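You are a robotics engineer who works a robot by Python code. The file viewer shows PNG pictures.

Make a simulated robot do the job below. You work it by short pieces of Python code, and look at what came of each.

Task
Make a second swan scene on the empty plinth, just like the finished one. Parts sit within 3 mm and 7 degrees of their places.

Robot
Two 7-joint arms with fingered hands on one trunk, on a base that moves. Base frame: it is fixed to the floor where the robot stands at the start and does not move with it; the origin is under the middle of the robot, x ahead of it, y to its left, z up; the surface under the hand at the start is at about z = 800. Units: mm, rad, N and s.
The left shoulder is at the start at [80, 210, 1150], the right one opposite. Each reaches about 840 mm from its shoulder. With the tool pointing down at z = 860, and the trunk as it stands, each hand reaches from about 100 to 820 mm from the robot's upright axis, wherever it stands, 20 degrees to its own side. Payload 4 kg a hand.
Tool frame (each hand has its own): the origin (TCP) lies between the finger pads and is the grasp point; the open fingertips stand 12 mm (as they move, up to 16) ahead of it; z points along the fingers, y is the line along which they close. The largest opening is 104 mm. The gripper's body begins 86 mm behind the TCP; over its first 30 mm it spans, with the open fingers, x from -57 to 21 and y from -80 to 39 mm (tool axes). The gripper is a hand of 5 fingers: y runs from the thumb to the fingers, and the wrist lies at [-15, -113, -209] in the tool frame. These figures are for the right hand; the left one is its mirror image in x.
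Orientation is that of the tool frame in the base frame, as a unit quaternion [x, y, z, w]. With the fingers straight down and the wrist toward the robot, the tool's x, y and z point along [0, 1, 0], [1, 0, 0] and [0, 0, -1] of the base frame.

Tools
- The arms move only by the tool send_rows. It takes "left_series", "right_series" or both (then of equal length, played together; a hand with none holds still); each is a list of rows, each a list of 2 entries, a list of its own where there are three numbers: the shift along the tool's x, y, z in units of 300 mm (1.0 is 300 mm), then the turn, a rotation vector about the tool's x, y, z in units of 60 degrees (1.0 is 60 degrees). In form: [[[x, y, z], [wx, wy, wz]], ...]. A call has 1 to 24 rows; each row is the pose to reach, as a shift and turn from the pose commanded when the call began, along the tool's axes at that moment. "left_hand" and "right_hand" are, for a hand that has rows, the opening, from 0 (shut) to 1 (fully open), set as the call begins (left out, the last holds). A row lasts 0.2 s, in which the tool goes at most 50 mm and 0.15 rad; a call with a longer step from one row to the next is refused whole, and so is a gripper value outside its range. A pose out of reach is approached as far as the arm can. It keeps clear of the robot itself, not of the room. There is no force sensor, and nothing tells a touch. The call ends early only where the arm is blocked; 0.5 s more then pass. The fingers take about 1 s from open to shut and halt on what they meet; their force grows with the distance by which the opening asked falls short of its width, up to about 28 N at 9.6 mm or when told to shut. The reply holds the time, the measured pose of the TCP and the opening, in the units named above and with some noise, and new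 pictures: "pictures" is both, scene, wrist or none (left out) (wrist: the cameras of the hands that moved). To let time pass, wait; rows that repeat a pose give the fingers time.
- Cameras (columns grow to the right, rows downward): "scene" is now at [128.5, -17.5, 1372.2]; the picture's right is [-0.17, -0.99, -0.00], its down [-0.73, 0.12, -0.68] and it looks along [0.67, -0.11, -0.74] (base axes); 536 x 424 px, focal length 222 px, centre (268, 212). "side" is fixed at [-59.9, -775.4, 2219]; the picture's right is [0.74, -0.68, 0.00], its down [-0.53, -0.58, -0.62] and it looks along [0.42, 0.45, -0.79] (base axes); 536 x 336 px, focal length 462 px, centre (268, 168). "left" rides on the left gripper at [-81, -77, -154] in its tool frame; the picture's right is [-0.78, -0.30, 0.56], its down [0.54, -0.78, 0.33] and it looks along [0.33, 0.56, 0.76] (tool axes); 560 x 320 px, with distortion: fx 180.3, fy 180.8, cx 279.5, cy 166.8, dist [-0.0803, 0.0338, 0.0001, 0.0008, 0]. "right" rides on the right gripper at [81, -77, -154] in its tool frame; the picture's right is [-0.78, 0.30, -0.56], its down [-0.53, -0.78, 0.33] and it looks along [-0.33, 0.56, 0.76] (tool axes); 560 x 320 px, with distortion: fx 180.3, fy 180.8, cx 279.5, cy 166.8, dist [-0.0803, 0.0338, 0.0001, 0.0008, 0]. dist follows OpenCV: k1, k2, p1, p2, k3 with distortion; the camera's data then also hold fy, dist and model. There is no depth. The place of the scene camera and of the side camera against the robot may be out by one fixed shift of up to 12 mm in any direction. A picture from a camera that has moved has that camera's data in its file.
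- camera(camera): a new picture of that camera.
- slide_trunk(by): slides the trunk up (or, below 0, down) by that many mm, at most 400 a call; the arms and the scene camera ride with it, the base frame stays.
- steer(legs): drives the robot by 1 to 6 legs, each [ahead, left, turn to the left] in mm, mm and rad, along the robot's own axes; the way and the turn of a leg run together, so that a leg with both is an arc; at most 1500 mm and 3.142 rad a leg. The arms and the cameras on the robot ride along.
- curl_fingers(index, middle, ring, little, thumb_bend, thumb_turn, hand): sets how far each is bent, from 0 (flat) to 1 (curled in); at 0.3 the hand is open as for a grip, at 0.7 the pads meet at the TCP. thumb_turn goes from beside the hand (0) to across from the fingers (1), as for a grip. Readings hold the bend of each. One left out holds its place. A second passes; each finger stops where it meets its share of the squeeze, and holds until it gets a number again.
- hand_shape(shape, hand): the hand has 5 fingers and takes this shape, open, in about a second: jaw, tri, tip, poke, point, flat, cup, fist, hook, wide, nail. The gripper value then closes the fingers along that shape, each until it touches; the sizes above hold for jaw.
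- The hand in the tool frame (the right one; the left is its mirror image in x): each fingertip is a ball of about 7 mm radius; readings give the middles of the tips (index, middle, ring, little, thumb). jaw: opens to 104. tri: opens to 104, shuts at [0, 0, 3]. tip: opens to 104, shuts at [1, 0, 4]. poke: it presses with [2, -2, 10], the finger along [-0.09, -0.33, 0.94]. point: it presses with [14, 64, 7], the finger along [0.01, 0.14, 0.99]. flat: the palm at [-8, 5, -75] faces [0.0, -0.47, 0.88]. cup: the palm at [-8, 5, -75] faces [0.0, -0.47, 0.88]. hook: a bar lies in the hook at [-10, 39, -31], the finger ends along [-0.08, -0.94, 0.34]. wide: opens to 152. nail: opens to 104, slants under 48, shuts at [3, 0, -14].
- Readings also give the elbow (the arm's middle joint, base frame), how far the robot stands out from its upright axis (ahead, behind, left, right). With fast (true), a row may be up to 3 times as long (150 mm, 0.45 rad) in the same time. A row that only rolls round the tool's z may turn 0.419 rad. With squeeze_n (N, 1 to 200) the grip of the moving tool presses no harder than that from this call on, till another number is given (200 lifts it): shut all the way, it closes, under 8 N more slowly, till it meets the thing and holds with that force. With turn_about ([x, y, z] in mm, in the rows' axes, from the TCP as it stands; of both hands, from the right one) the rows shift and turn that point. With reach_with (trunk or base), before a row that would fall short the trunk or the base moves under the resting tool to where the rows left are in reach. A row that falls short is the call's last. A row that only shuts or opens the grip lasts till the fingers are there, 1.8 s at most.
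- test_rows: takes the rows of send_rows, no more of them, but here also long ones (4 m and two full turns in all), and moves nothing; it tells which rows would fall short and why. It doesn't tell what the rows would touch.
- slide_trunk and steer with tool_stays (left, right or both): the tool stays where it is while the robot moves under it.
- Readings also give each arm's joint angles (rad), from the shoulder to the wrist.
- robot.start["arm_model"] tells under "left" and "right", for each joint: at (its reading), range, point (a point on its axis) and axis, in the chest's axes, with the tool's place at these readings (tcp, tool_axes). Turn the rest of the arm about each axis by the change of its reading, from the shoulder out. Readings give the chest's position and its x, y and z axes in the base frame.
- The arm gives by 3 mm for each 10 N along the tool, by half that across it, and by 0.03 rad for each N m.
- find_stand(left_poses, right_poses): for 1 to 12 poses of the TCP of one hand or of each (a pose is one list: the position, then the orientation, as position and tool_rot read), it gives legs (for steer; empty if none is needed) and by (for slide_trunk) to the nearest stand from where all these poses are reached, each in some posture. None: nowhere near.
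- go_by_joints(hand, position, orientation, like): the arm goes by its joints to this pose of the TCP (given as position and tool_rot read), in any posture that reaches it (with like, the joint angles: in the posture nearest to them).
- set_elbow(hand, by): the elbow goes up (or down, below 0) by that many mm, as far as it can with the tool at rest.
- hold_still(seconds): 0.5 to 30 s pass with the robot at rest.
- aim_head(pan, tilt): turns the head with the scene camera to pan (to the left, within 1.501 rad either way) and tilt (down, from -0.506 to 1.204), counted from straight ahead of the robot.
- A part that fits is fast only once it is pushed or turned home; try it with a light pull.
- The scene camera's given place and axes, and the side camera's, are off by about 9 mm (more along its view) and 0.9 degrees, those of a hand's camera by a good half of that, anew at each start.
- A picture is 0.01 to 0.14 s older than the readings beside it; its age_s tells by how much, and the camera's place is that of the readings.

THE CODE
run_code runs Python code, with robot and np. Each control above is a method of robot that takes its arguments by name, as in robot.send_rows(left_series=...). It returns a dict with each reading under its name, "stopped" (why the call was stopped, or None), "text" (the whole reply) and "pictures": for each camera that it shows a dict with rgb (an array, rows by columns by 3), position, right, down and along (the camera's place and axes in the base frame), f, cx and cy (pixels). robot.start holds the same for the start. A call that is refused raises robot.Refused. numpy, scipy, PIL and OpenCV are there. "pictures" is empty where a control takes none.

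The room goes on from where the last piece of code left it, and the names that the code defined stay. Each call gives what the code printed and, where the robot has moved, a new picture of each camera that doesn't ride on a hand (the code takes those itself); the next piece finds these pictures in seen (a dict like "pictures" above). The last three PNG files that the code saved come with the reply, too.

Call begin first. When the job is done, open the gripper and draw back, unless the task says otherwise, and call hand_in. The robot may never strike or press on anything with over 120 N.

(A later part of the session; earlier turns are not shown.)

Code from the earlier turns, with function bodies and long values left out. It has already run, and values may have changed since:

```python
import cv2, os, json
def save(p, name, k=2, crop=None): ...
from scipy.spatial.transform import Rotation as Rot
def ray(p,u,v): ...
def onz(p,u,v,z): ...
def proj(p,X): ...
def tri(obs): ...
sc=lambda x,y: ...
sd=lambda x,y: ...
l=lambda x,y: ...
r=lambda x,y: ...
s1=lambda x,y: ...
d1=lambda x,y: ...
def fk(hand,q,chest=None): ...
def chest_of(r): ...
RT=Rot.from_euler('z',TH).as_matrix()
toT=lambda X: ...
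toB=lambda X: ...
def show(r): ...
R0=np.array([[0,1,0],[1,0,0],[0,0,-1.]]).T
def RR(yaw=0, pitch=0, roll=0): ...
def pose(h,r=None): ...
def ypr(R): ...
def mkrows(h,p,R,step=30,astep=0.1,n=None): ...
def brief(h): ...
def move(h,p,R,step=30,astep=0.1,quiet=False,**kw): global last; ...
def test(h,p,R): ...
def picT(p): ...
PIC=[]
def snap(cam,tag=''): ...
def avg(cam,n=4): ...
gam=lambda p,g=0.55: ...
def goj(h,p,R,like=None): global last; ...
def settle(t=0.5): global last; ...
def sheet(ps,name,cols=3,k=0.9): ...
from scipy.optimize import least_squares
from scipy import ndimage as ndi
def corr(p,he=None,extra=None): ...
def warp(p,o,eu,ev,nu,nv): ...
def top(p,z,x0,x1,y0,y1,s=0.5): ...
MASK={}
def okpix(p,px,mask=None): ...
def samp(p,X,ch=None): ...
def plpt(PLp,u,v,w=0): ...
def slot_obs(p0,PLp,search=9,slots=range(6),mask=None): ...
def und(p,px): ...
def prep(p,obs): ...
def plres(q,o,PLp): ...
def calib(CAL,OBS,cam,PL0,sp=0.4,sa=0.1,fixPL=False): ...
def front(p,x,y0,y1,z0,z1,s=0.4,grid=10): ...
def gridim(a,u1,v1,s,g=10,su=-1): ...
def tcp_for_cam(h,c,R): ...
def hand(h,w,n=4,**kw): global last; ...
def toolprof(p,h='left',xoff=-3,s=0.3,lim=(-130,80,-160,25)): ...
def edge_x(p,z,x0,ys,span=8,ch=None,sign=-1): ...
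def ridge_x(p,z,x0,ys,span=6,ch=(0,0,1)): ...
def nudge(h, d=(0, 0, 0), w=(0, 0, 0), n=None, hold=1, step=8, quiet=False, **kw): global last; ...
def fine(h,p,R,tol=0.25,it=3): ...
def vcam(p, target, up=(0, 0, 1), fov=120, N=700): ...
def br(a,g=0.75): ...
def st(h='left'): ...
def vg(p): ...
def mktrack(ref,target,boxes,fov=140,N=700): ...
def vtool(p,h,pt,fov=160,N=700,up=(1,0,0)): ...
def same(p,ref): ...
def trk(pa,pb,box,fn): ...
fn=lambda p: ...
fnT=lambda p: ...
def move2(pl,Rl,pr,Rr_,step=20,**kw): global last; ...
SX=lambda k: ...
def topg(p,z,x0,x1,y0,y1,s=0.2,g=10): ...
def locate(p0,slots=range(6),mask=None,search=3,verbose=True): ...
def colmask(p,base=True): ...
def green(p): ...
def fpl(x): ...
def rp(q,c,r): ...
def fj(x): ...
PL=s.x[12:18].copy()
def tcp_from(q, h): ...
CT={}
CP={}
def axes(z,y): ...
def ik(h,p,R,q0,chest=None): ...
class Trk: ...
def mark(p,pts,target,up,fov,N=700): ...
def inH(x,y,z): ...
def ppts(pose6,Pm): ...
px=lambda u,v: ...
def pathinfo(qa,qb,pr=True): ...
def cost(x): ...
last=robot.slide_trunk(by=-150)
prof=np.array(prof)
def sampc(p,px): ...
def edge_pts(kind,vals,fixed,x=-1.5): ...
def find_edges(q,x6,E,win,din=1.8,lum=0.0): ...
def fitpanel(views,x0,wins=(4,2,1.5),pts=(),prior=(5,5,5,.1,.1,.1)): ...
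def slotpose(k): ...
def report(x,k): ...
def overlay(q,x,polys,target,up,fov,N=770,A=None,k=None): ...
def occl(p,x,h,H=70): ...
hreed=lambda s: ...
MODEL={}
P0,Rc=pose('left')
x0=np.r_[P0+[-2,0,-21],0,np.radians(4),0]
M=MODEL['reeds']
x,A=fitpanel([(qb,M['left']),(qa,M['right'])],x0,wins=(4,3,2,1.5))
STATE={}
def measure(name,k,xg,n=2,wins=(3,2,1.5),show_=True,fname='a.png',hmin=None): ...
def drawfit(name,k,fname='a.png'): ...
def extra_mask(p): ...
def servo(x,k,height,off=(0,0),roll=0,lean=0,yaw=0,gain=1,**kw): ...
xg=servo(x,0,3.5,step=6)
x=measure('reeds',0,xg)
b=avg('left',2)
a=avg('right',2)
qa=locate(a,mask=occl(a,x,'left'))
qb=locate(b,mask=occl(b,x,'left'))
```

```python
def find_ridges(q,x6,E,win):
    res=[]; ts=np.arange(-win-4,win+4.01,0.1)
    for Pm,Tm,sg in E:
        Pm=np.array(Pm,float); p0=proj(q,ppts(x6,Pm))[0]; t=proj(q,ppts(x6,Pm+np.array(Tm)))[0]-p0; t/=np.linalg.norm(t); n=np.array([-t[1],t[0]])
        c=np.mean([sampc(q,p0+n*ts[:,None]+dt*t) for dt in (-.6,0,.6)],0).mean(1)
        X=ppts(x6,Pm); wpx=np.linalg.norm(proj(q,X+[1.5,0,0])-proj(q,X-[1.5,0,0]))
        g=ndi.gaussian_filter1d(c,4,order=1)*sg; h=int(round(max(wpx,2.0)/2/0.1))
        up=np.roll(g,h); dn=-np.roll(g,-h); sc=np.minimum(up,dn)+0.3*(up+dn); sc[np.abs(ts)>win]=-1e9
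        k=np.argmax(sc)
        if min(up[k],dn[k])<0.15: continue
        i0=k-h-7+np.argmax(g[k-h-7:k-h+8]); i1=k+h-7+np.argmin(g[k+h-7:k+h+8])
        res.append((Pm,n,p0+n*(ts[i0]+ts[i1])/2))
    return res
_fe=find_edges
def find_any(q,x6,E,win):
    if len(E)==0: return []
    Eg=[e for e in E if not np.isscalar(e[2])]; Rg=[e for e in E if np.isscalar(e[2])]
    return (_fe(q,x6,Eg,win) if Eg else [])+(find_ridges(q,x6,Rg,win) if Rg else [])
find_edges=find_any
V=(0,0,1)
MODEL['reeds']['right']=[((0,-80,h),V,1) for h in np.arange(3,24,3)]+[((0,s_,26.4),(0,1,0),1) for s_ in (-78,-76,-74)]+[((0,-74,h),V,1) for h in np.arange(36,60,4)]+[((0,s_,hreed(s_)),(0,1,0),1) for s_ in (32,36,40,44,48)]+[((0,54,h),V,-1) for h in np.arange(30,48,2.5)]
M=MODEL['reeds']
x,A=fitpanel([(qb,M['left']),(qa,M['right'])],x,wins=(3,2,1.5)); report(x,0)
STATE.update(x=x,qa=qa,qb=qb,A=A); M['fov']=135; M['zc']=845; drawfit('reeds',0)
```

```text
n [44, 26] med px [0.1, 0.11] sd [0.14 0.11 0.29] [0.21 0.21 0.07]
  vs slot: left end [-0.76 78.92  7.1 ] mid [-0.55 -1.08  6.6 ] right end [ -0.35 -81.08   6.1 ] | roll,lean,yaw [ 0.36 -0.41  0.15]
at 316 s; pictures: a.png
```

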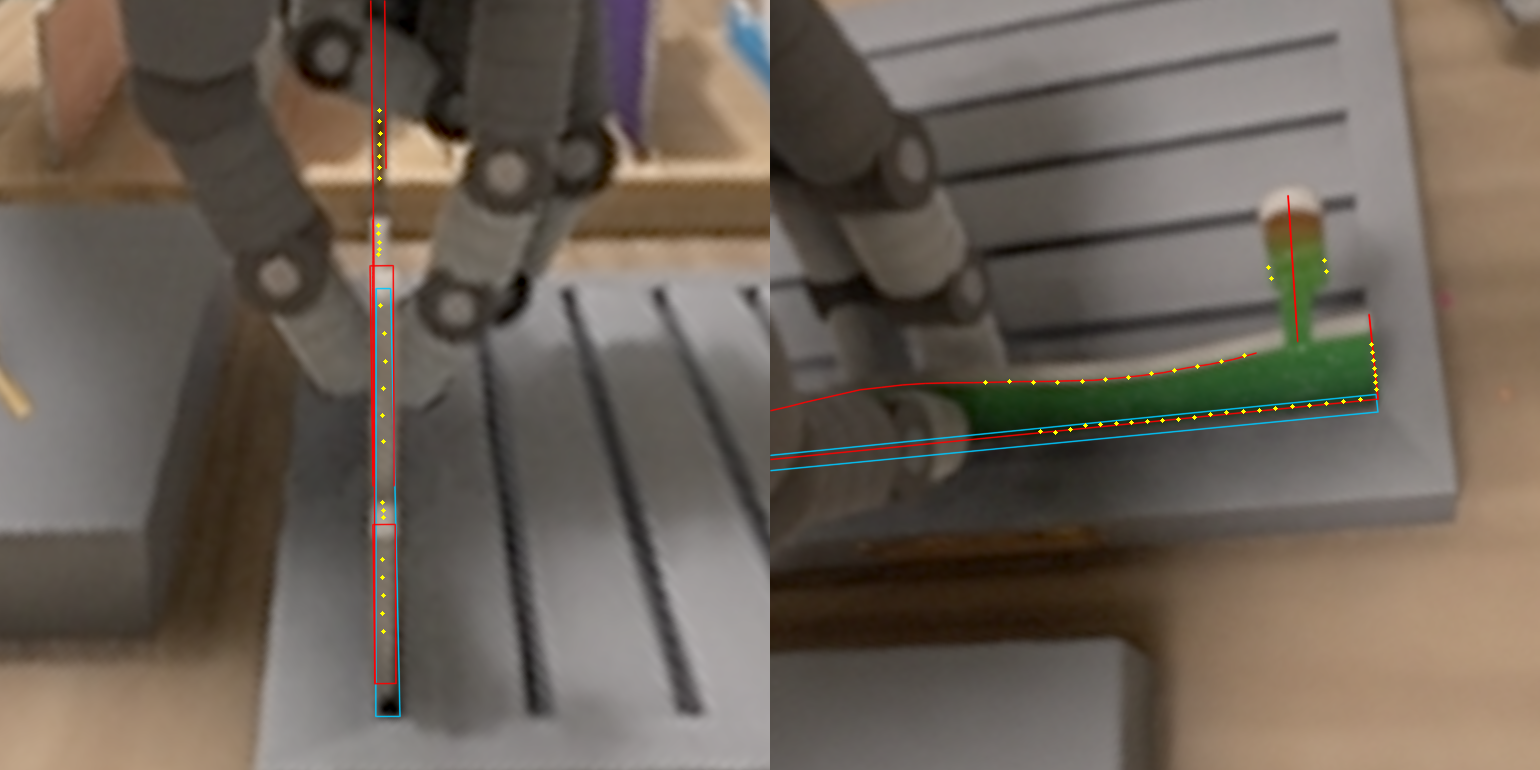

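```python
nudge('left',(0.7,0.95,-3.8),(-0.3,0,-0.15),step=2,hold=1)
xg=x+np.r_[0.7,0.95,-3.8,0,0,0]
x=measure('reeds',0,xg,wins=(2,1.5)); print(last['t'],last['left_fingertips'])
```

```text
left p [623.28 -51.53 842.8 ] ypr [ 5.48  2.78 -2.22] w 1.6 elb [ 412.3   245.87 1000.8 ] stop None chestz 1179.3
  locate right n 63 4 med 0.16 [-1.34  0.03 -0.97  0.11 -0.2  -0.08]
  locate left n 32 3 med 0.05 [ 0.63 -0.68  0.75  0.02 -0.07 -0.1 ]
  n [44, 26] med px [0.12, 0.17] sd [0.17 0.11 0.34] [0.22 0.24 0.08]
  vs slot: left end [ 1.17 79.91  0.69] mid [ 1.28 -0.09  0.58] right end [  1.38 -80.09   0.47] | roll,lean,yaw [ 0.08 -0.64  0.08]
316.8 [[-8.0, 3.7, 3.0], [7.8, 6.9, 3.1], [25.4, -3.9, -65.1], [36.9, -5.0, -70.2], [0.1, -7.9, 1.5]]
at 317 s; pictures: scene, side, a.png
```

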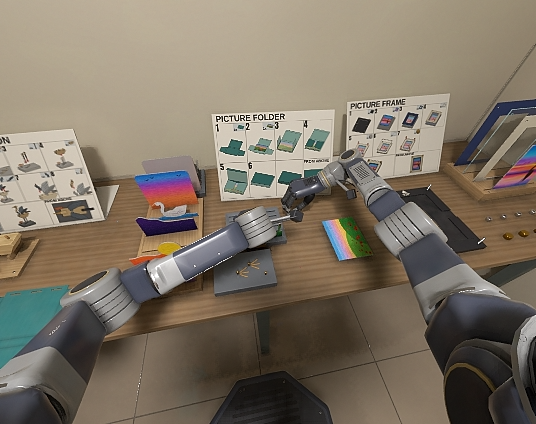

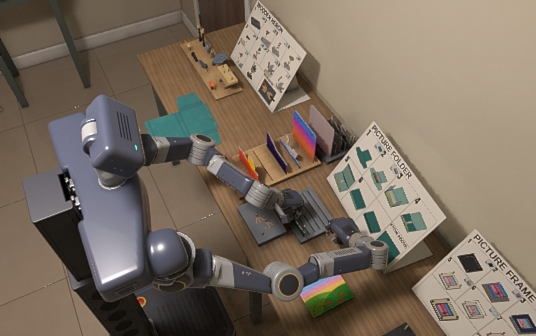

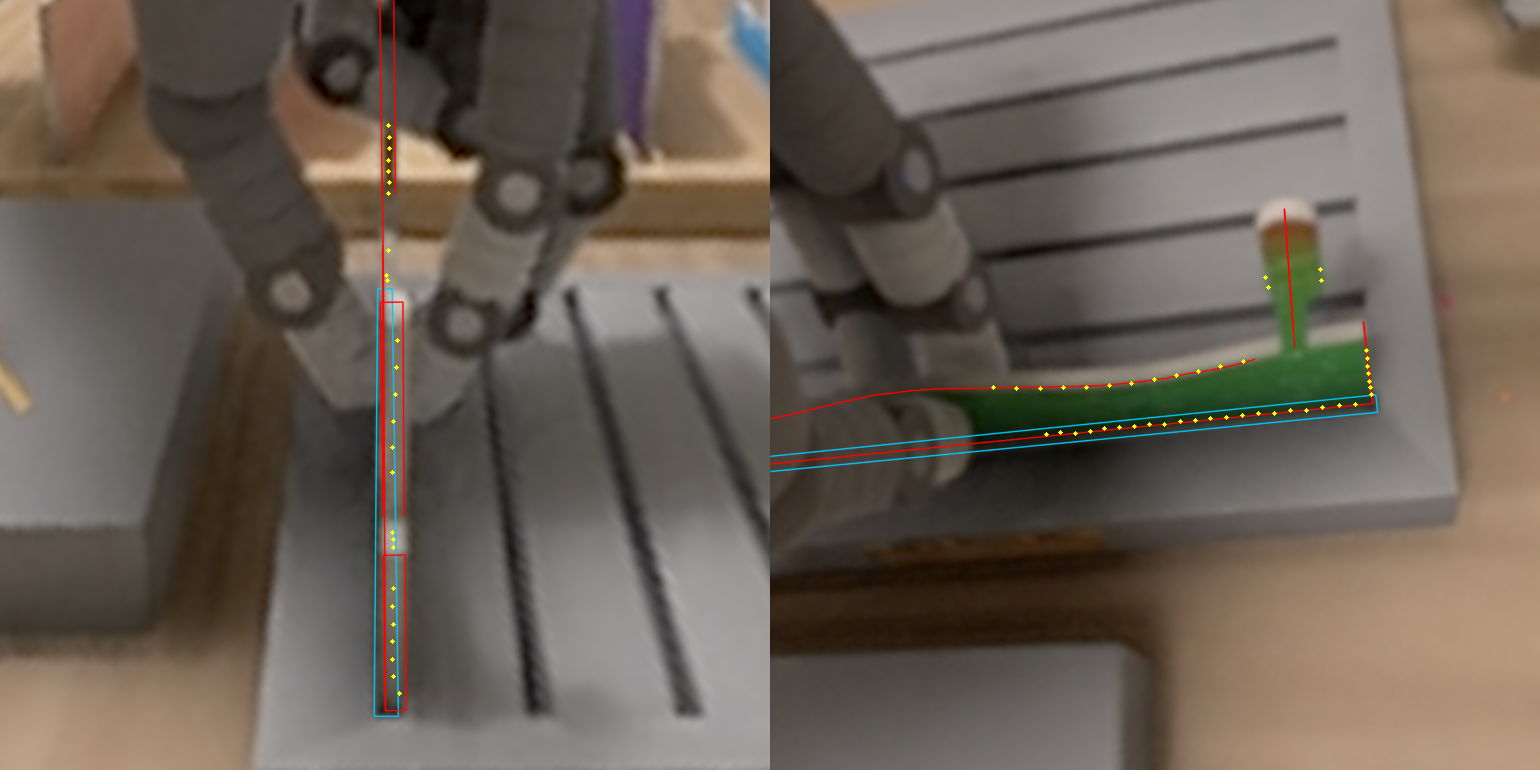

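```python
nudge('left',(-1.1,0,0),hold=1)
x=measure('reeds',0,x+np.r_[-1.1,0,0,0,0,0],wins=(2,1.5)); c,w=report(x,0)
if abs(c[1,0]-0.15)<0.4:
    nudge('left',(0,0,-3),step=1,hold=1)
    x=measure('reeds',0,x+np.r_[0,0,-3,0,0,0],wins=(2,1.5),hmin=4,fname='b.png')
print(last['t'],last['left_fingertips'])
```

```text
left p [622.2  -50.57 842.7 ] ypr [ 5.38  2.87 -2.29] w 2.0 elb [ 412.89  247.58 1001.8 ] stop None chestz 1179.3
  locate right n 65 4 med 0.16 [-1.07 -0.18 -1.27  0.21 -0.12 -0.04]
  locate left n 33 3 med 0.04 [ 0.1  -1.76  0.56  0.02 -0.05 -0.13]
  n [44, 27] med px [0.1, 0.14] sd [0.15 0.11 0.31] [0.22 0.22 0.07]
  vs slot: left end [-0.02 80.05  0.12] mid [-0.02  0.05  0.5 ] right end [ -0.02 -79.95   0.88] | roll,lean,yaw [-0.27  0.09 -0.  ]
  vs slot: left end [-0.02 80.05  0.12] mid [-0.02  0.05  0.5 ] right end [ -0.02 -79.95   0.88] | roll,lean,yaw [-0.27  0.09 -0.  ]
  left p [622.29 -50.54 839.6 ] ypr [ 5.38  2.87 -2.29] w 2.0 elb [412.15 242.52 999.5 ] stop None chestz 1179.3
  locate right n 62 4 med 0.16 [-1.32 -0.02 -0.89  0.13 -0.14 -0.08]
  locate left n 33 3 med 0.05 [-0.82 -0.62  0.81  0.02 -0.07 -0.11]
  n [22, 26] med px [0.09, 0.13] sd [0.22 0.14 0.36] [0.34 0.36 0.08]
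  vs slot: left end [ 0.07 80.17 -2.04] mid [ 0.12  0.17 -2.17] right end [  0.17 -79.83  -2.29] | roll,lean,yaw [ 0.09 -2.62  0.04]
318.2 [[-8.0, 3.7, 3.0], [7.8, 6.9, 3.1], [25.4, -3.9, -65.1], [36.9, -5.0, -70.2], [0.3, -9.2, 1.4]]
at 318 s; pictures: scene, side, a.png, b.png
```

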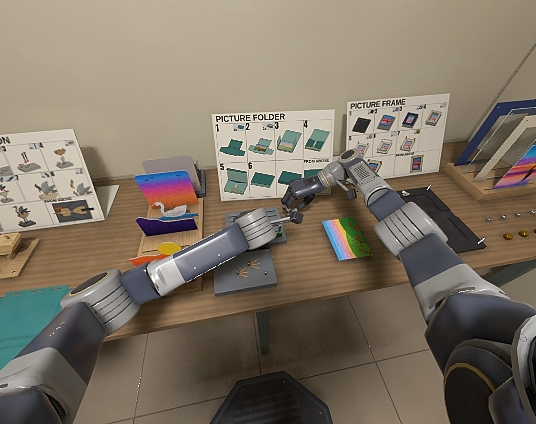

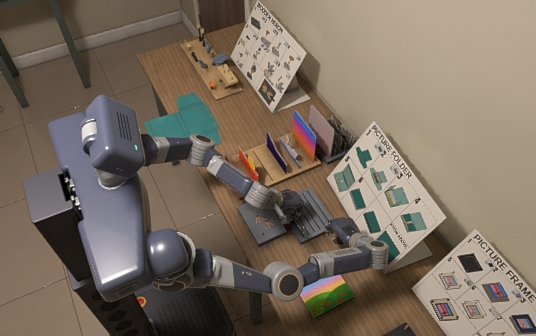

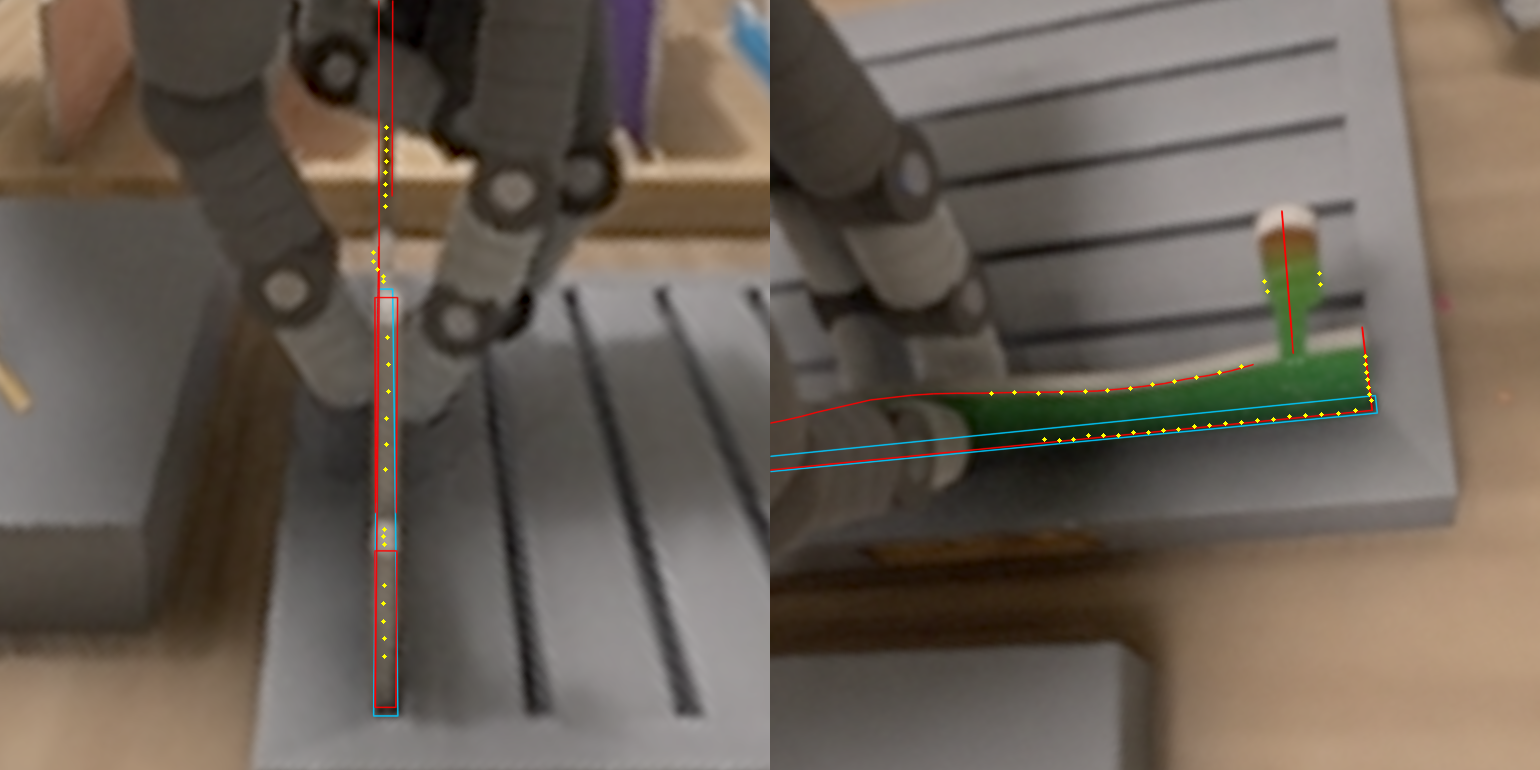

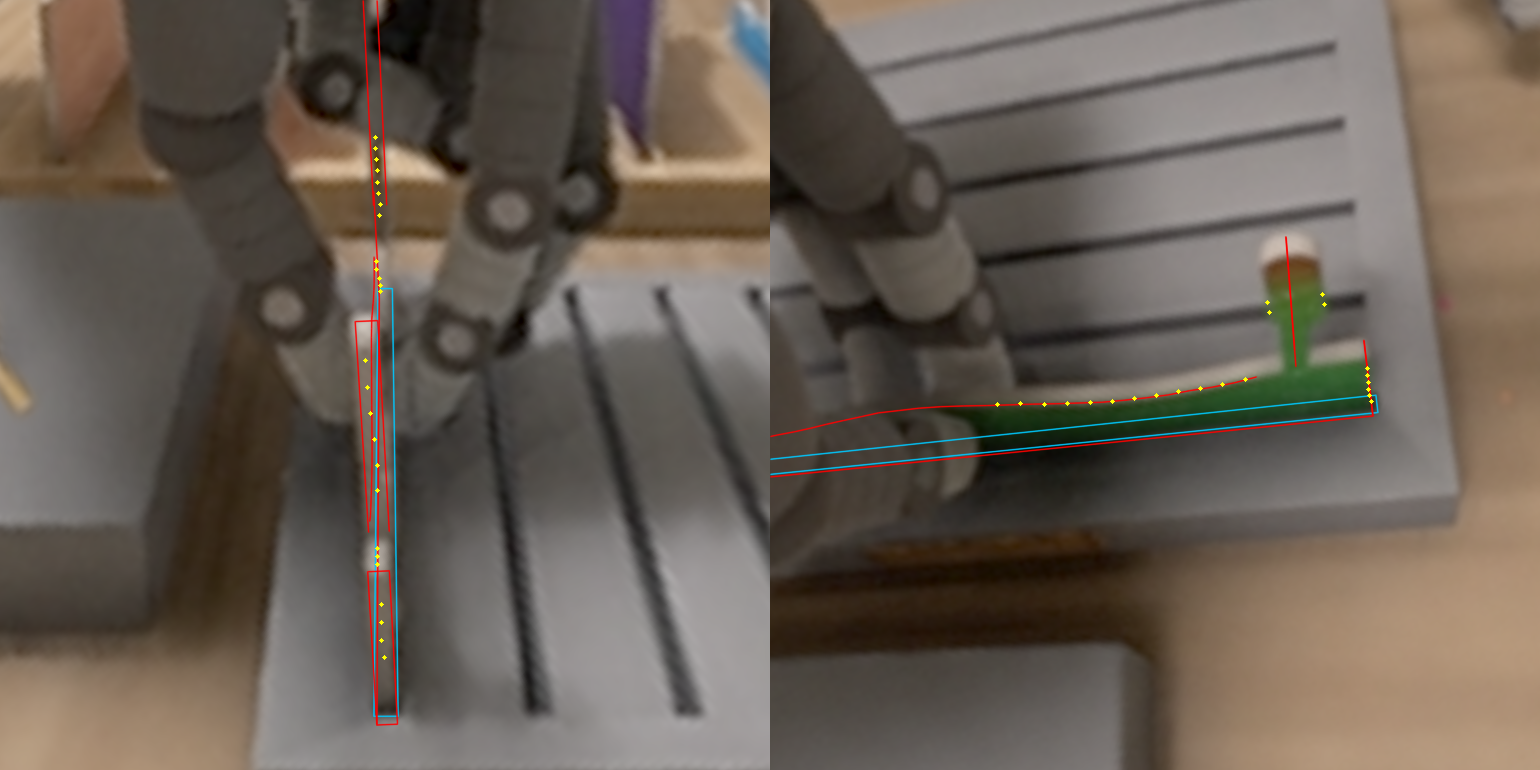

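```python
nudge('left',(0.8,0,-5),step=1.3,hold=1)
x=measure('reeds',0,x+np.r_[0,0,-5,0,np.radians(2),0],wins=(2.5,1.5),hmin=9.5); print(last['t'],last['left_fingertips'])
```

```text
left p [622.54 -51.1  834.4 ] ypr [ 5.31  2.71 -2.3 ] w 2.0 elb [408.54 246.44 998.7 ] stop None chestz 1179.3
  locate right n 59 4 med 0.15 [-1.18 -0.33 -0.87  0.19 -0.08 -0.08]
  locate left n 32 3 med 0.05 [-1.21 -0.37  0.27  0.06 -0.02 -0.03]
  n [21, 24] med px [0.04, 0.06] sd [0.23 0.16 0.33] [0.29 0.38 0.07]
  vs slot: left end [ 0.21 80.1  -8.  ] mid [ 0.22  0.1  -7.55] right end [  0.24 -79.9   -7.11] | roll,lean,yaw [-0.32 -1.71  0.01]
319.4 [[-8.0, 3.7, 3.0], [7.8, 6.9, 3.1], [25.4, -3.9, -65.1], [36.9, -5.0, -70.2], [0.3, -9.2, 1.4]]
at 319 s; pictures: scene, side, a.png
```

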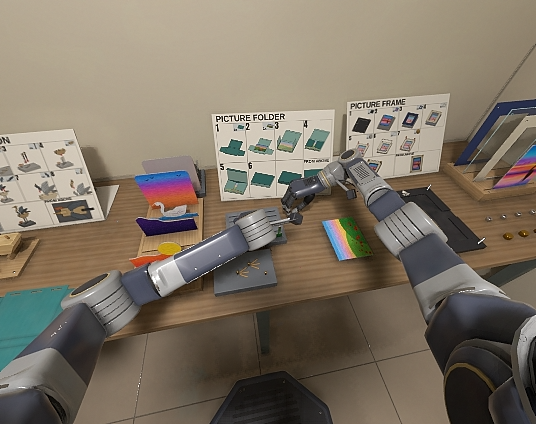

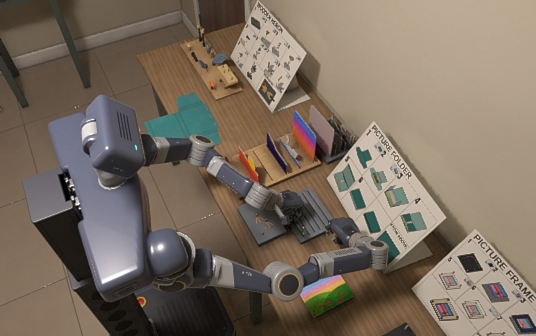

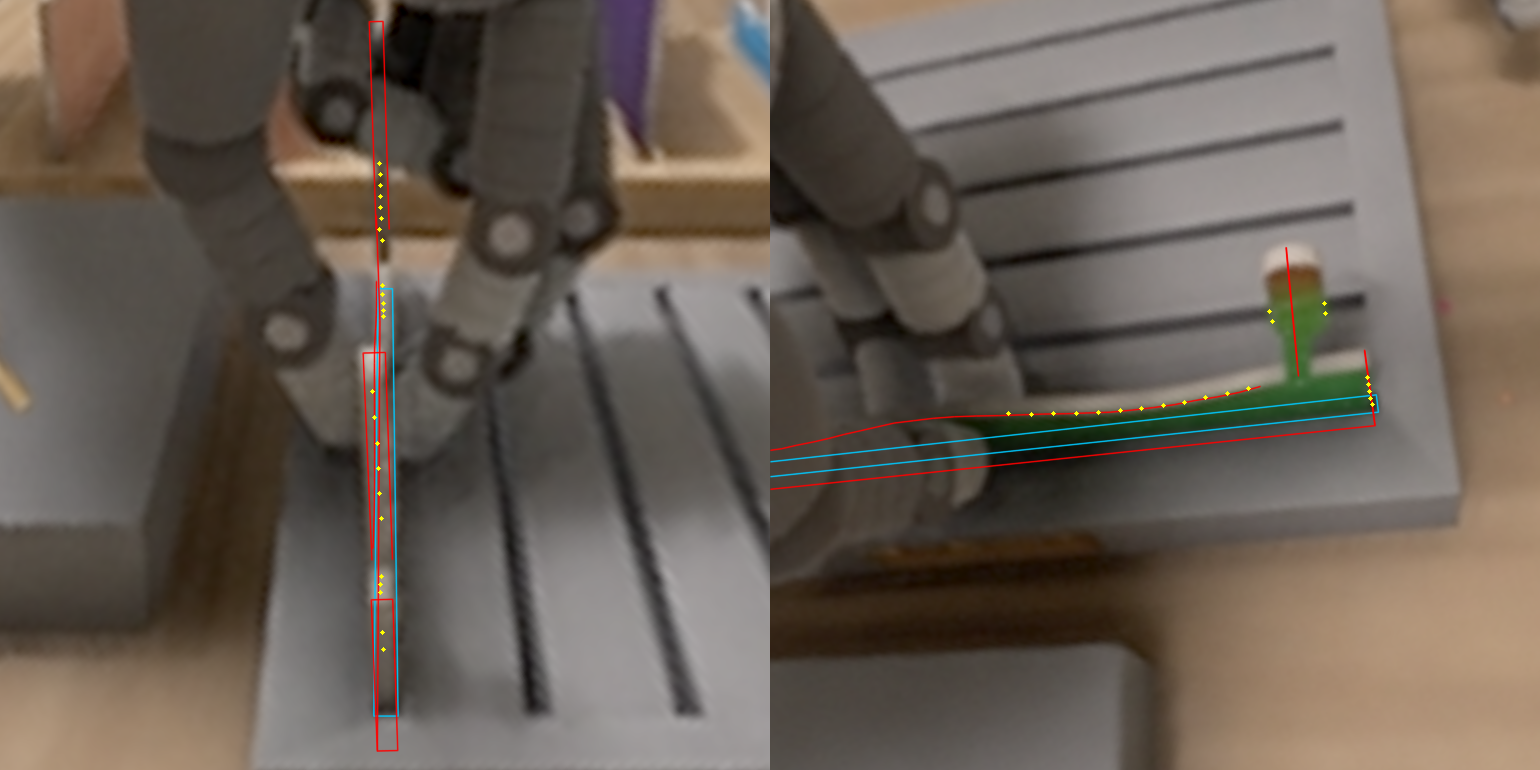

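```python
hand('left',18,4)
nudge('left',(0,0,12),step=6)
a=avg('right',2); b=avg('left',2)
qa=locate(a,mask=occl(a,x,'left')); qb=locate(b,mask=occl(b,x,'left'))
xx=x+np.r_[0,0,-6,0,np.radians(1.7),0]
sheet([overlay(qa,xx,M['polys'],[SX(0),-70,845],(0,0,1),135,k=0),overlay(qb,xx,M['polys'],[SX(0),-95,840],(1,0,0),135,k=0)],'a.png',2,1); print(xx[2]-PL[2])
```

```text
left width 18.0 tips [[-9.4, 15.8, 3.5], [8.5, 15.8, 3.9], [25.0, -6.6, -55.4], [35.8, -8.4, -62.5], [0.4, -18.3, 3.4]] [0.63, 0.63, 0.96, 0.96, 0.62, 1.0]
  left p [622.98 -50.78 846.3 ] ypr [ 5.31  2.71 -2.3 ] w 18.3 elb [ 411.01  248.84 1000.4 ] stop None chestz 1179.3
  locate right n 65 5 med 0.18 [-1.24  0.   -0.69  0.09 -0.14 -0.04]
  locate left n 33 3 med 0.07 [-0.68 -0.34  0.25  0.14 -0.01 -0.09]
-13.554583496430723
at 322 s; pictures: scene, side, a.png
```

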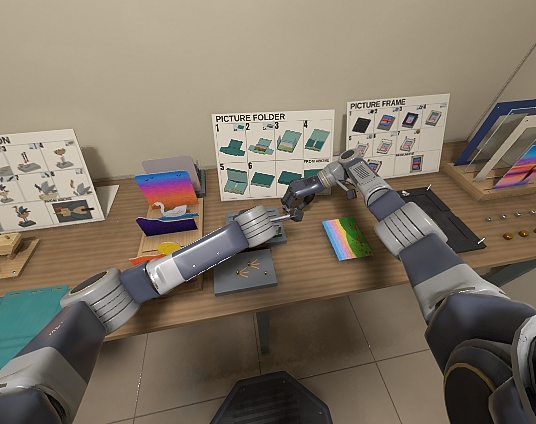

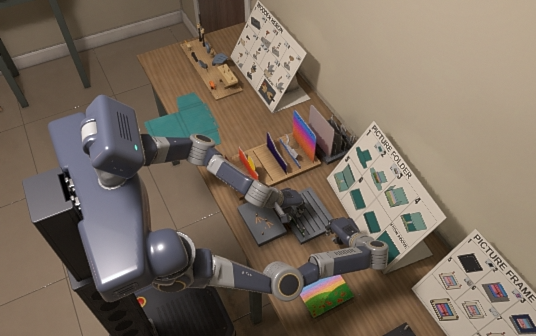

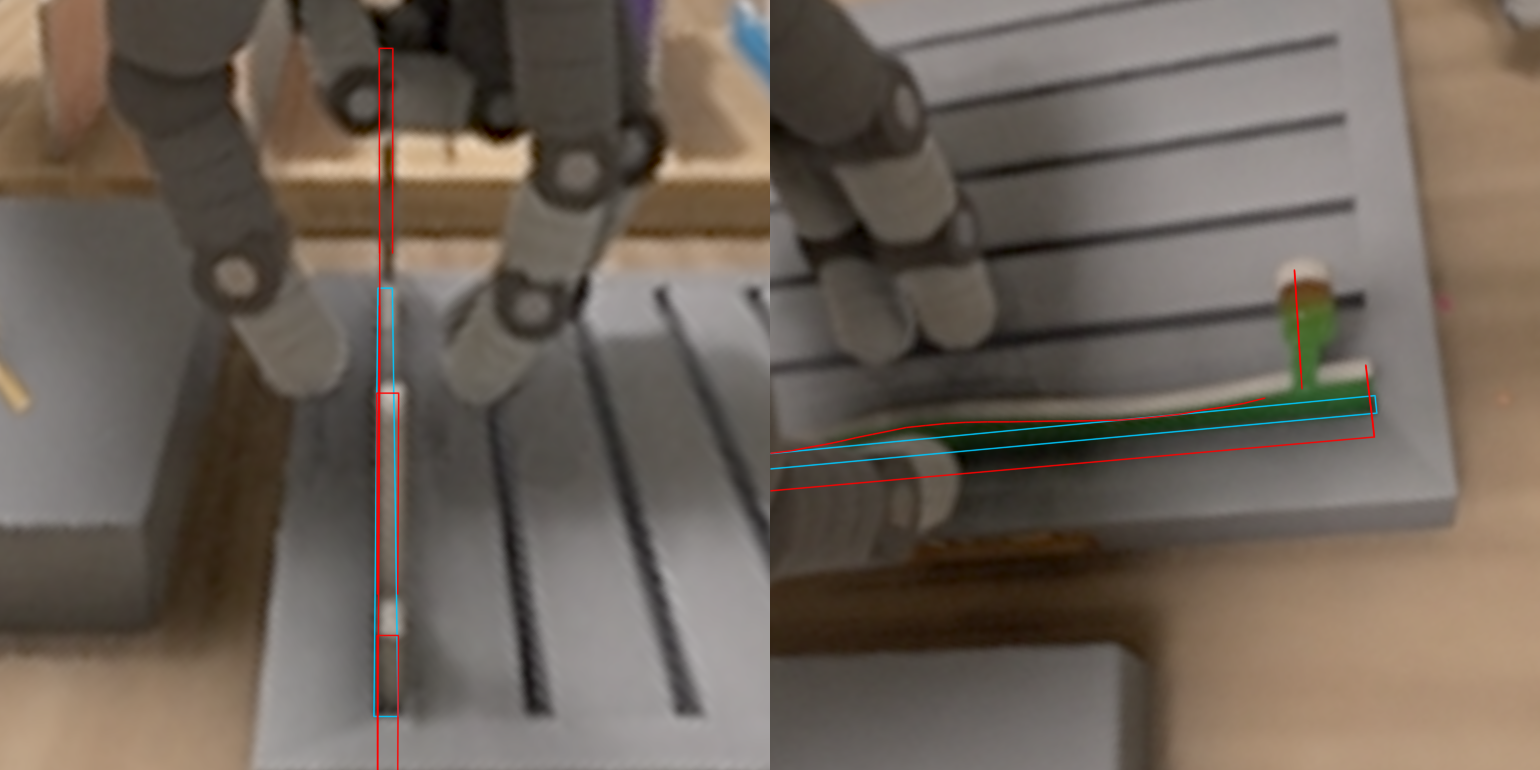

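```python
a0=a
move('left',[SX(0)-15.8,-52,853],R0,step=6); fine('left',[SX(0)-15.8,-52,853],R0,tol=0.8,it=1)
track,g0=mktrack(a0,[SX(0),-110,845],[(310,190,400,290),(310,420,400,520)],fov=100)
save(g0,'b.png',1)
for i in range(5):
    nudge('left',(0,0,-1.7),quiet=True); print(st()[:3],track(avg('right',1)),last['left_fingertips'][:2])
a=avg('right',2); save(br(vcam(a,[SX(0),-70,845],fov=135)),'a.png',1)
nudge('left',(0,0,15))
print(track(avg('right',2)))
```

```text
left p [605.99 -52.23 852.  ] ypr [-0.09  0.41 -0.03] w 18.3 elb [ 411.67  246.33 1007.  ] stop None chestz 1179.3
  left p [604.89 -51.59 853.7 ] ypr [-0.16 -0.16 -0.02] w 18.3 elb [ 414.81  253.25 1007.1 ] stop None chestz 1180.1
[605.19 -51.93 851.3 ] [-0.03  0.18 -0.11  0.01] [[-9.4, 15.8, 3.5], [8.5, 15.8, 3.9]]
[605.82 -52.38 851.4 ] [-0.05  0.25 -0.09 -0.01] [[-9.4, 15.8, 3.5], [8.5, 15.8, 3.9]]
[605.78 -52.6  849.  ] [-0.06  0.27 -0.09 -0.02] [[-9.4, 15.8, 3.5], [8.5, 15.8, 3.9]]
[603.37 -52.51 846.8 ] [-0.26  0.19 -0.18 -0.06] [[-8.1, 16.1, 4.1], [8.5, 15.8, 3.9]]
[603.64 -52.33 846.4 ] [0.25 0.29 0.21 0.11] [[-8.5, 14.4, 4.5], [8.5, 15.8, 3.9]]
  left p [605.12 -50.5  860.9 ] ypr [-0.09 -0.32 -0.04] w 19.5 elb [ 417.95  250.77 1009.9 ] stop None chestz 1180.1
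[-0.07 -0.06 -0.14 -0.14]
at 328 s; pictures: scene, side, b.png, a.png
```

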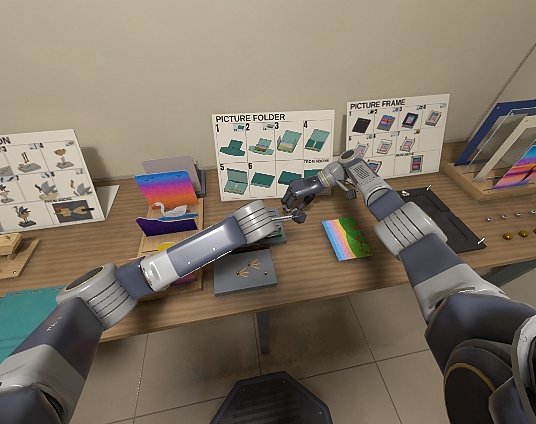

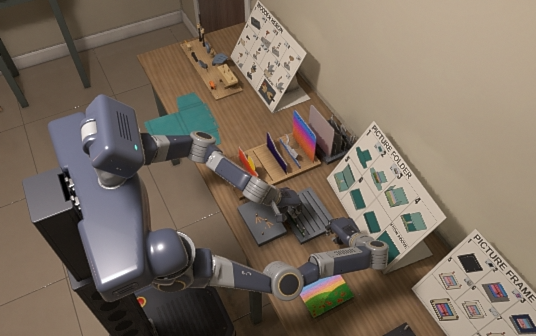

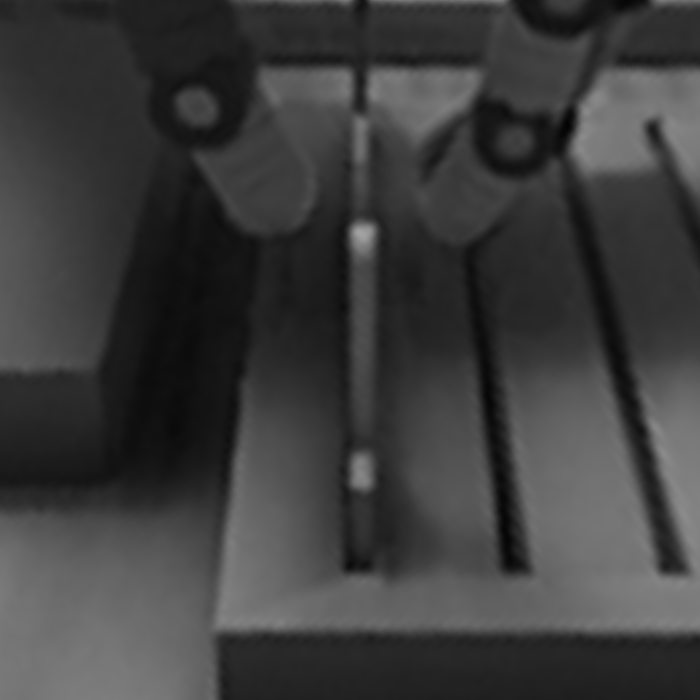

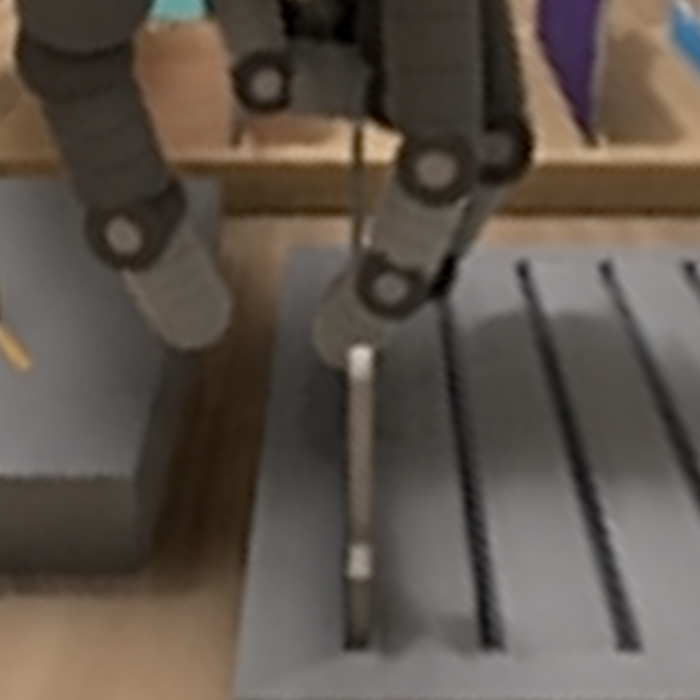

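```python
nudge('left',(0,0,70),step=20)
a=PIC[-1] if PIC[-1]['cam']=='right' else avg('right',1)
HP=np.array([(a_,b_,c_) for a_ in (-17,17) for b_,c_ in ((-17,12),(17,12),(31,-5),(47,-33),(-43,-50))]+[(24,40,-85),(-58,40,-85),(-58,40,-70),(-52,30,-28),(-52,-15,-42),(24,-70,-112),(-58,-70,-112)],float)
SP=[((-15,-113,-209),68),((-15,-75,-155),48),((81,-77,-154),30)]
pa=corr(a); po=[onz(pa,*uv,802) for uv in [(826/2.5,590/2.5)]]
polyRs=np.array([[668,470],[720,400],[800,335],[860,320],[1000,395],[1170,520],[1400,560],[1400,800],[1020,800],[880,590],[750,605],[665,545]])/2.5
mR=np.zeros((320,560),np.uint8); cv2.fillPoly(mR,[polyRs.astype(np.int32)],1); MASK['right']=cv2.dilate(mR,np.ones((5,5),np.uint8))>0
DM=ndi.distance_transform_edt(~MASK['right'])-ndi.distance_transform_edt(MASK['right'])
def campic(P0,R):
    C=R@CT['right']; q={k:a[k] for k in ('f','fy','cx','cy','dist')}; q.update(position=P0+R@CP['right'],right=C[:,0],down=C[:,1],along=C[:,2]); return q
def viewer(k,H,shz,x0=(10,0,60,-290,985)):
    sh=np.array([168,-208,shz])
    def parts(v):
        R=RR(*v[:3]); c=np.array([SX(k),v[3],v[4]]); P0=c-R@CP['right']
        X=[(P0+R@p_,0) for p_ in HP]+[(P0+R@np.array(p_),r_) for p_,r_ in SP]
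        r=[]
        for p_,r_ in X:
            r.append(max(0,832-(p_[2]-r_))); r.append(max(0,(p_[0]-825-(p_[2]-802)*0.62)*0.85+r_+22)); r.append(max(0,p_[1]+r_+160))
        w=P0+R@np.array([-15,-113,-209]); r.append(max(0,np.linalg.norm(w-sh)-592))
        T_=np.array([[SX(k),-135,822],[SX(k),30,822],[SX(k),-132,822+H],[SX(k),30,822+H],[SX(k)+22,-135,822],[SX(k)-22,-135,822]]); px=proj(campic(P0,R),T_)
        r+=list(np.clip(25-px[:,0],0,None))+list(np.clip(20-px[:,1],0,None))+list(np.clip(px[:,1]-305,0,None))
        r+=list(np.clip(10-ndi.map_coordinates(DM,[px[:,1],px[:,0]],order=1,mode='nearest'),0,None))
        return np.array(r),P0,R,c,px,w
    def f(v):
        r,P0,R,c,px,w=parts(v); return np.r_[r,(v[3]+260)*0.05,(v[4]-950)*0.05,(v[:3]-x0[:3])*0.02]
    s=least_squares(f,x0,diff_step=1e-4,x_scale=[5,5,5,10,10]); r,P0,R,c,px,w=parts(s.x)
    print(k,s.x,'viol %.1f'%r.max(),'TCP',P0,'wrist',w,px[:4].round(0).tolist()); return P0,R
for shz in (1180,1130):
    VW={k:viewer(k,H,shz) for k,H in ((1,100),(2,60),(3,100),(4,120),(5,160))}
```

```text
left p [602.97 -51.37 930.9 ] ypr [-0.09 -0.32 -0.04] w 19.5 elb [ 436.16  242.83 1039.8 ] stop None chestz 1180.1
1 [  23.64   19.59   55.76 -279.69  989.69] viol 0.1 TCP [ 736.05 -181.01  855.52] wrist [ 630.44 -379.96  932.59] [[208.0, 282.0], [143.0, 232.0], [130.0, 223.0], [81.0, 187.0]]
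2 [  23.64   19.59   55.76 -279.69  989.69] viol 0.1 TCP [ 758.05 -181.01  855.52] wrist [ 652.44 -379.96  932.59] [[208.0, 282.0], [143.0, 232.0], [167.0, 251.0], [110.0, 208.0]]
3 [  20.08   16.7    55.99 -276.68  992.6 ] viol 0.1 TCP [ 778.27 -180.81  855.22] wrist [ 670.83 -377.04  936.6 ] [[211.0, 281.0], [142.0, 234.0], [132.0, 226.0], [78.0, 190.0]]
4 [  -1.5    -0.06   62.05 -275.32 1008.63] viol 0.1 TCP [ 788.96 -178.95  864.73] wrist [ 671.21 -367.69  949.51] [[242.0, 282.0], [164.0, 253.0], [137.0, 243.0], [74.0, 220.0]]
5 [ -16.78  -16.88   61.7  -277.11 1021.03] viol 0.1 TCP [ 791.37 -178.9   869.09] wrist [ 684.69 -368.25  966.25] [[257.0, 260.0], [181.0, 241.0], [101.0, 220.0], [49.0, 208.0]]
1 [  23.64   19.59   55.76 -279.69  989.69] viol 0.1 TCP [ 736.05 -181.01  855.52] wrist [ 630.44 -379.96  932.59] [[208.0, 282.0], [143.0, 232.0], [130.0, 223.0], [81.0, 187.0]]
2 [  23.64   19.59   55.76 -279.69  989.69] viol 0.1 TCP [ 758.05 -181.01  855.52] wrist [ 652.44 -379.96  932.59] [[208.0, 282.0], [143.0, 232.0], [167.0, 251.0], [110.0, 208.0]]
3 [  20.08   16.7    55.99 -276.68  992.6 ] viol 0.1 TCP [ 778.27 -180.81  855.22] wrist [ 670.83 -377.04  936.6 ] [[211.0, 281.0], [142.0, 234.0], [132.0, 226.0], [78.0, 190.0]]
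4 [  -1.46   -0.04   61.96 -275.14 1008.69] viol 0.1 TCP [ 788.95 -178.96  864.66] wrist [ 671.24 -367.61  949.7 ] [[241.0, 282.0], [163.0, 253.0], [137.0, 243.0], [74.0, 220.0]]
5 [ -16.89  -16.95   61.77 -277.26 1020.99] viol 0.1 TCP [ 791.41 -178.89  869.16] wrist [ 684.61 -368.29  966.1 ] [[257.0, 260.0], [181.0, 241.0], [101.0, 220.0], [49.0, 209.0]]
at 329 s; pictures: scene, side
```

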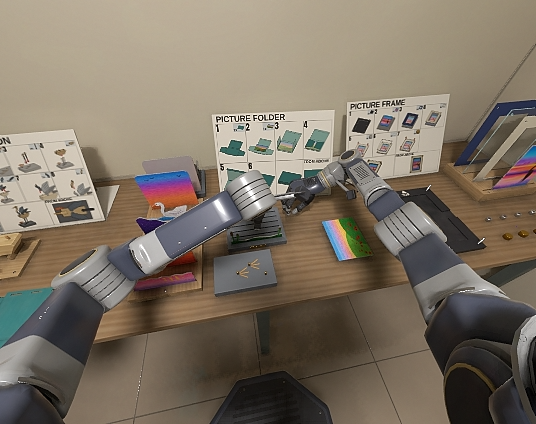

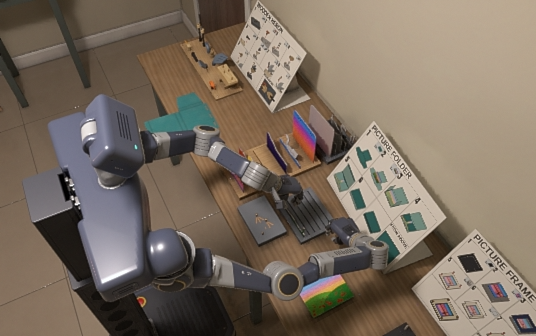

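```python
VW={k:viewer(k,H,1180) for k,H in ((1,100),(2,60),(3,100),(4,120),(5,160))}
move('left',[580,80,990],R0,step=25)
p_,R_=VW[2]
move('right',[700,-200,900],pose('right')[1])
t=test('right',p_+[0,-10,40],R_)
if 'every row is in reach' in t['text']:
    move('right',p_+[0,-10,40],R_); move('right',p_,R_,step=12)
t=test('left',[521.5,214,960],R0)
if 'every row is in reach' in t['text']:
    move('left',[521.5,214,960],R0); test('left',[521.5,214,853],R0)
a=avg('right',3); save(a,'a.png',2.5); qa=locate(a); print(qa['position'])
```

```text
1 [  23.64   19.59   55.76 -279.69  989.69] viol 0.1 TCP [ 736.05 -181.01  855.52] wrist [ 630.44 -379.96  932.59] [[208.0, 282.0], [143.0, 232.0], [130.0, 223.0], [81.0, 187.0]]
2 [  23.64   19.59   55.76 -279.69  989.69] viol 0.1 TCP [ 758.05 -181.01  855.52] wrist [ 652.44 -379.96  932.59] [[208.0, 282.0], [143.0, 232.0], [167.0, 251.0], [110.0, 208.0]]
3 [  20.08   16.7    55.99 -276.68  992.6 ] viol 0.1 TCP [ 778.27 -180.81  855.22] wrist [ 670.83 -377.04  936.6 ] [[211.0, 281.0], [142.0, 234.0], [132.0, 226.0], [78.0, 190.0]]
4 [  -1.5    -0.06   62.05 -275.32 1008.63] viol 0.1 TCP [ 788.96 -178.95  864.73] wrist [ 671.21 -367.69  949.51] [[242.0, 282.0], [164.0, 253.0], [137.0, 243.0], [74.0, 220.0]]
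5 [ -16.78  -16.88   61.7  -277.11 1021.03] viol 0.1 TCP [ 791.37 -178.9   869.09] wrist [ 684.69 -368.25  966.25] [[257.0, 260.0], [181.0, 241.0], [101.0, 220.0], [49.0, 208.0]]
  left p [580.72  79.57 990.4 ] ypr [-0.16  0.04 -0.32] w 19.5 elb [ 402.62  345.06 1041.9 ] stop None chestz 1178.9
  right p [ 700.  -202.5  899.5] ypr [90.02 20.2   0.16] w 7.4 elb [ 412.41 -347.63 1070.4 ] stop None chestz 1178.9
every row is in reach
right fingertips at the last pose, as now bent (base frame): [[696.0, -369.0, 903.0], [697.0, -379.0, 889.0], [669.0, -434.0, 903.0], [668.0, -446.0, 897.0], [674.0, -371.0, 892.0]]
  right p [ 757.67 -189.02  896.7 ] ypr [23.85 19.49 55.65] w 7.4 elb [ 351.14 -362.36  990.5 ] stop None chestz 1178.2
  right p [ 758.08 -180.75  854.1 ] ypr [23.57 19.62 55.74] w 7.4 elb [ 354.47 -343.91  983.  ] stop None chestz 1178.2
every row is in reach
left fingertips at the last pose, as now bent (base frame): [[574.0, 62.0, 955.0], [577.0, 78.0, 955.0], [559.0, 100.0, 1014.0], [560.0, 111.0, 1020.0], [543.0, 78.0, 955.0]]
  left p [521.81 215.05 958.1 ] ypr [ 0.32  0.13 -0.39] w 19.5 elb [262.06 422.12 987.5 ] stop None chestz 1179.6
every row is in reach
left fingertips at the last pose, as now bent (base frame): [[573.0, 62.0, 849.0], [577.0, 77.0, 849.0], [558.0, 99.0, 909.0], [560.0, 110.0, 916.0], [543.0, 78.0, 850.0]]
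  locate right n 133 10 med 0.06 [ 2.75  0.55  3.43 -0.16  0.66 -0.02]
[ 668.36 -278.16  989.56]
at 338 s; pictures: scene, side, a.png
```

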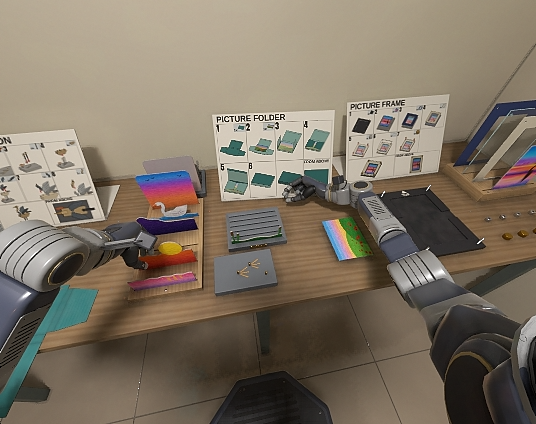

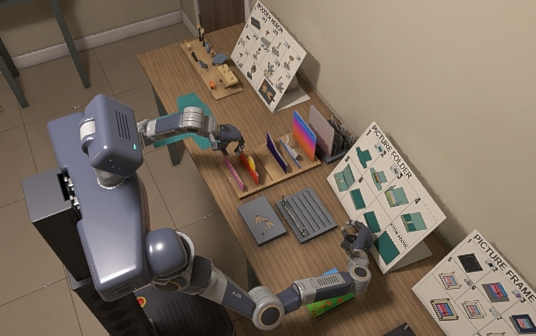

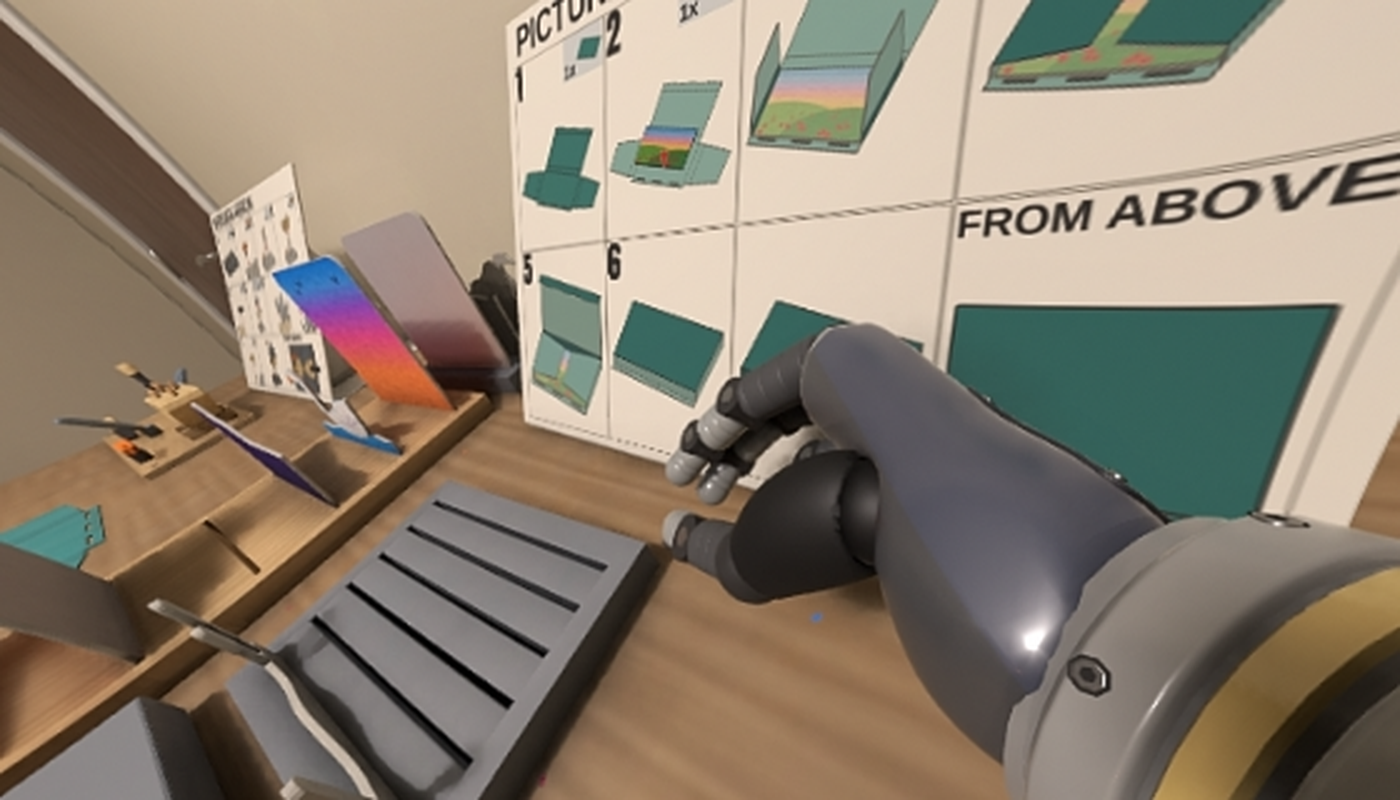

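```python
last=robot.set_elbow(hand='left',by=120); brief('left')
REFR=a; REFE=qa['extra'].copy()
move('left',[521.5,214,900],R0,step=15)
T=Trk('left'); T.to([521.5,214,880],2)
b=avg('left',3)
sheet([front(corr(b),520,115,235,800,880,0.17),br(vtool(b,'left',[0,-30,-30],150,N=705))[:470]],'a.png',2,1)
```

```text
left p [522.93 214.31 958.8 ] ypr [ 0.41 -0.07 -0.09] w 19.5 elb [ 262.28  486.69 1112.6 ] stop None chestz 1179.8
  left p [520.27 213.82 898.5 ] ypr [-0.25 -0.02  0.16] w 19.5 elb [ 246.61  482.99 1077.5 ] stop None chestz 1182.9
  est [521.44 214.07 880.33] read [521.31 214.2  881.    -0.09  -0.02   0.16]
at 343 s; pictures: scene, side, a.png
```

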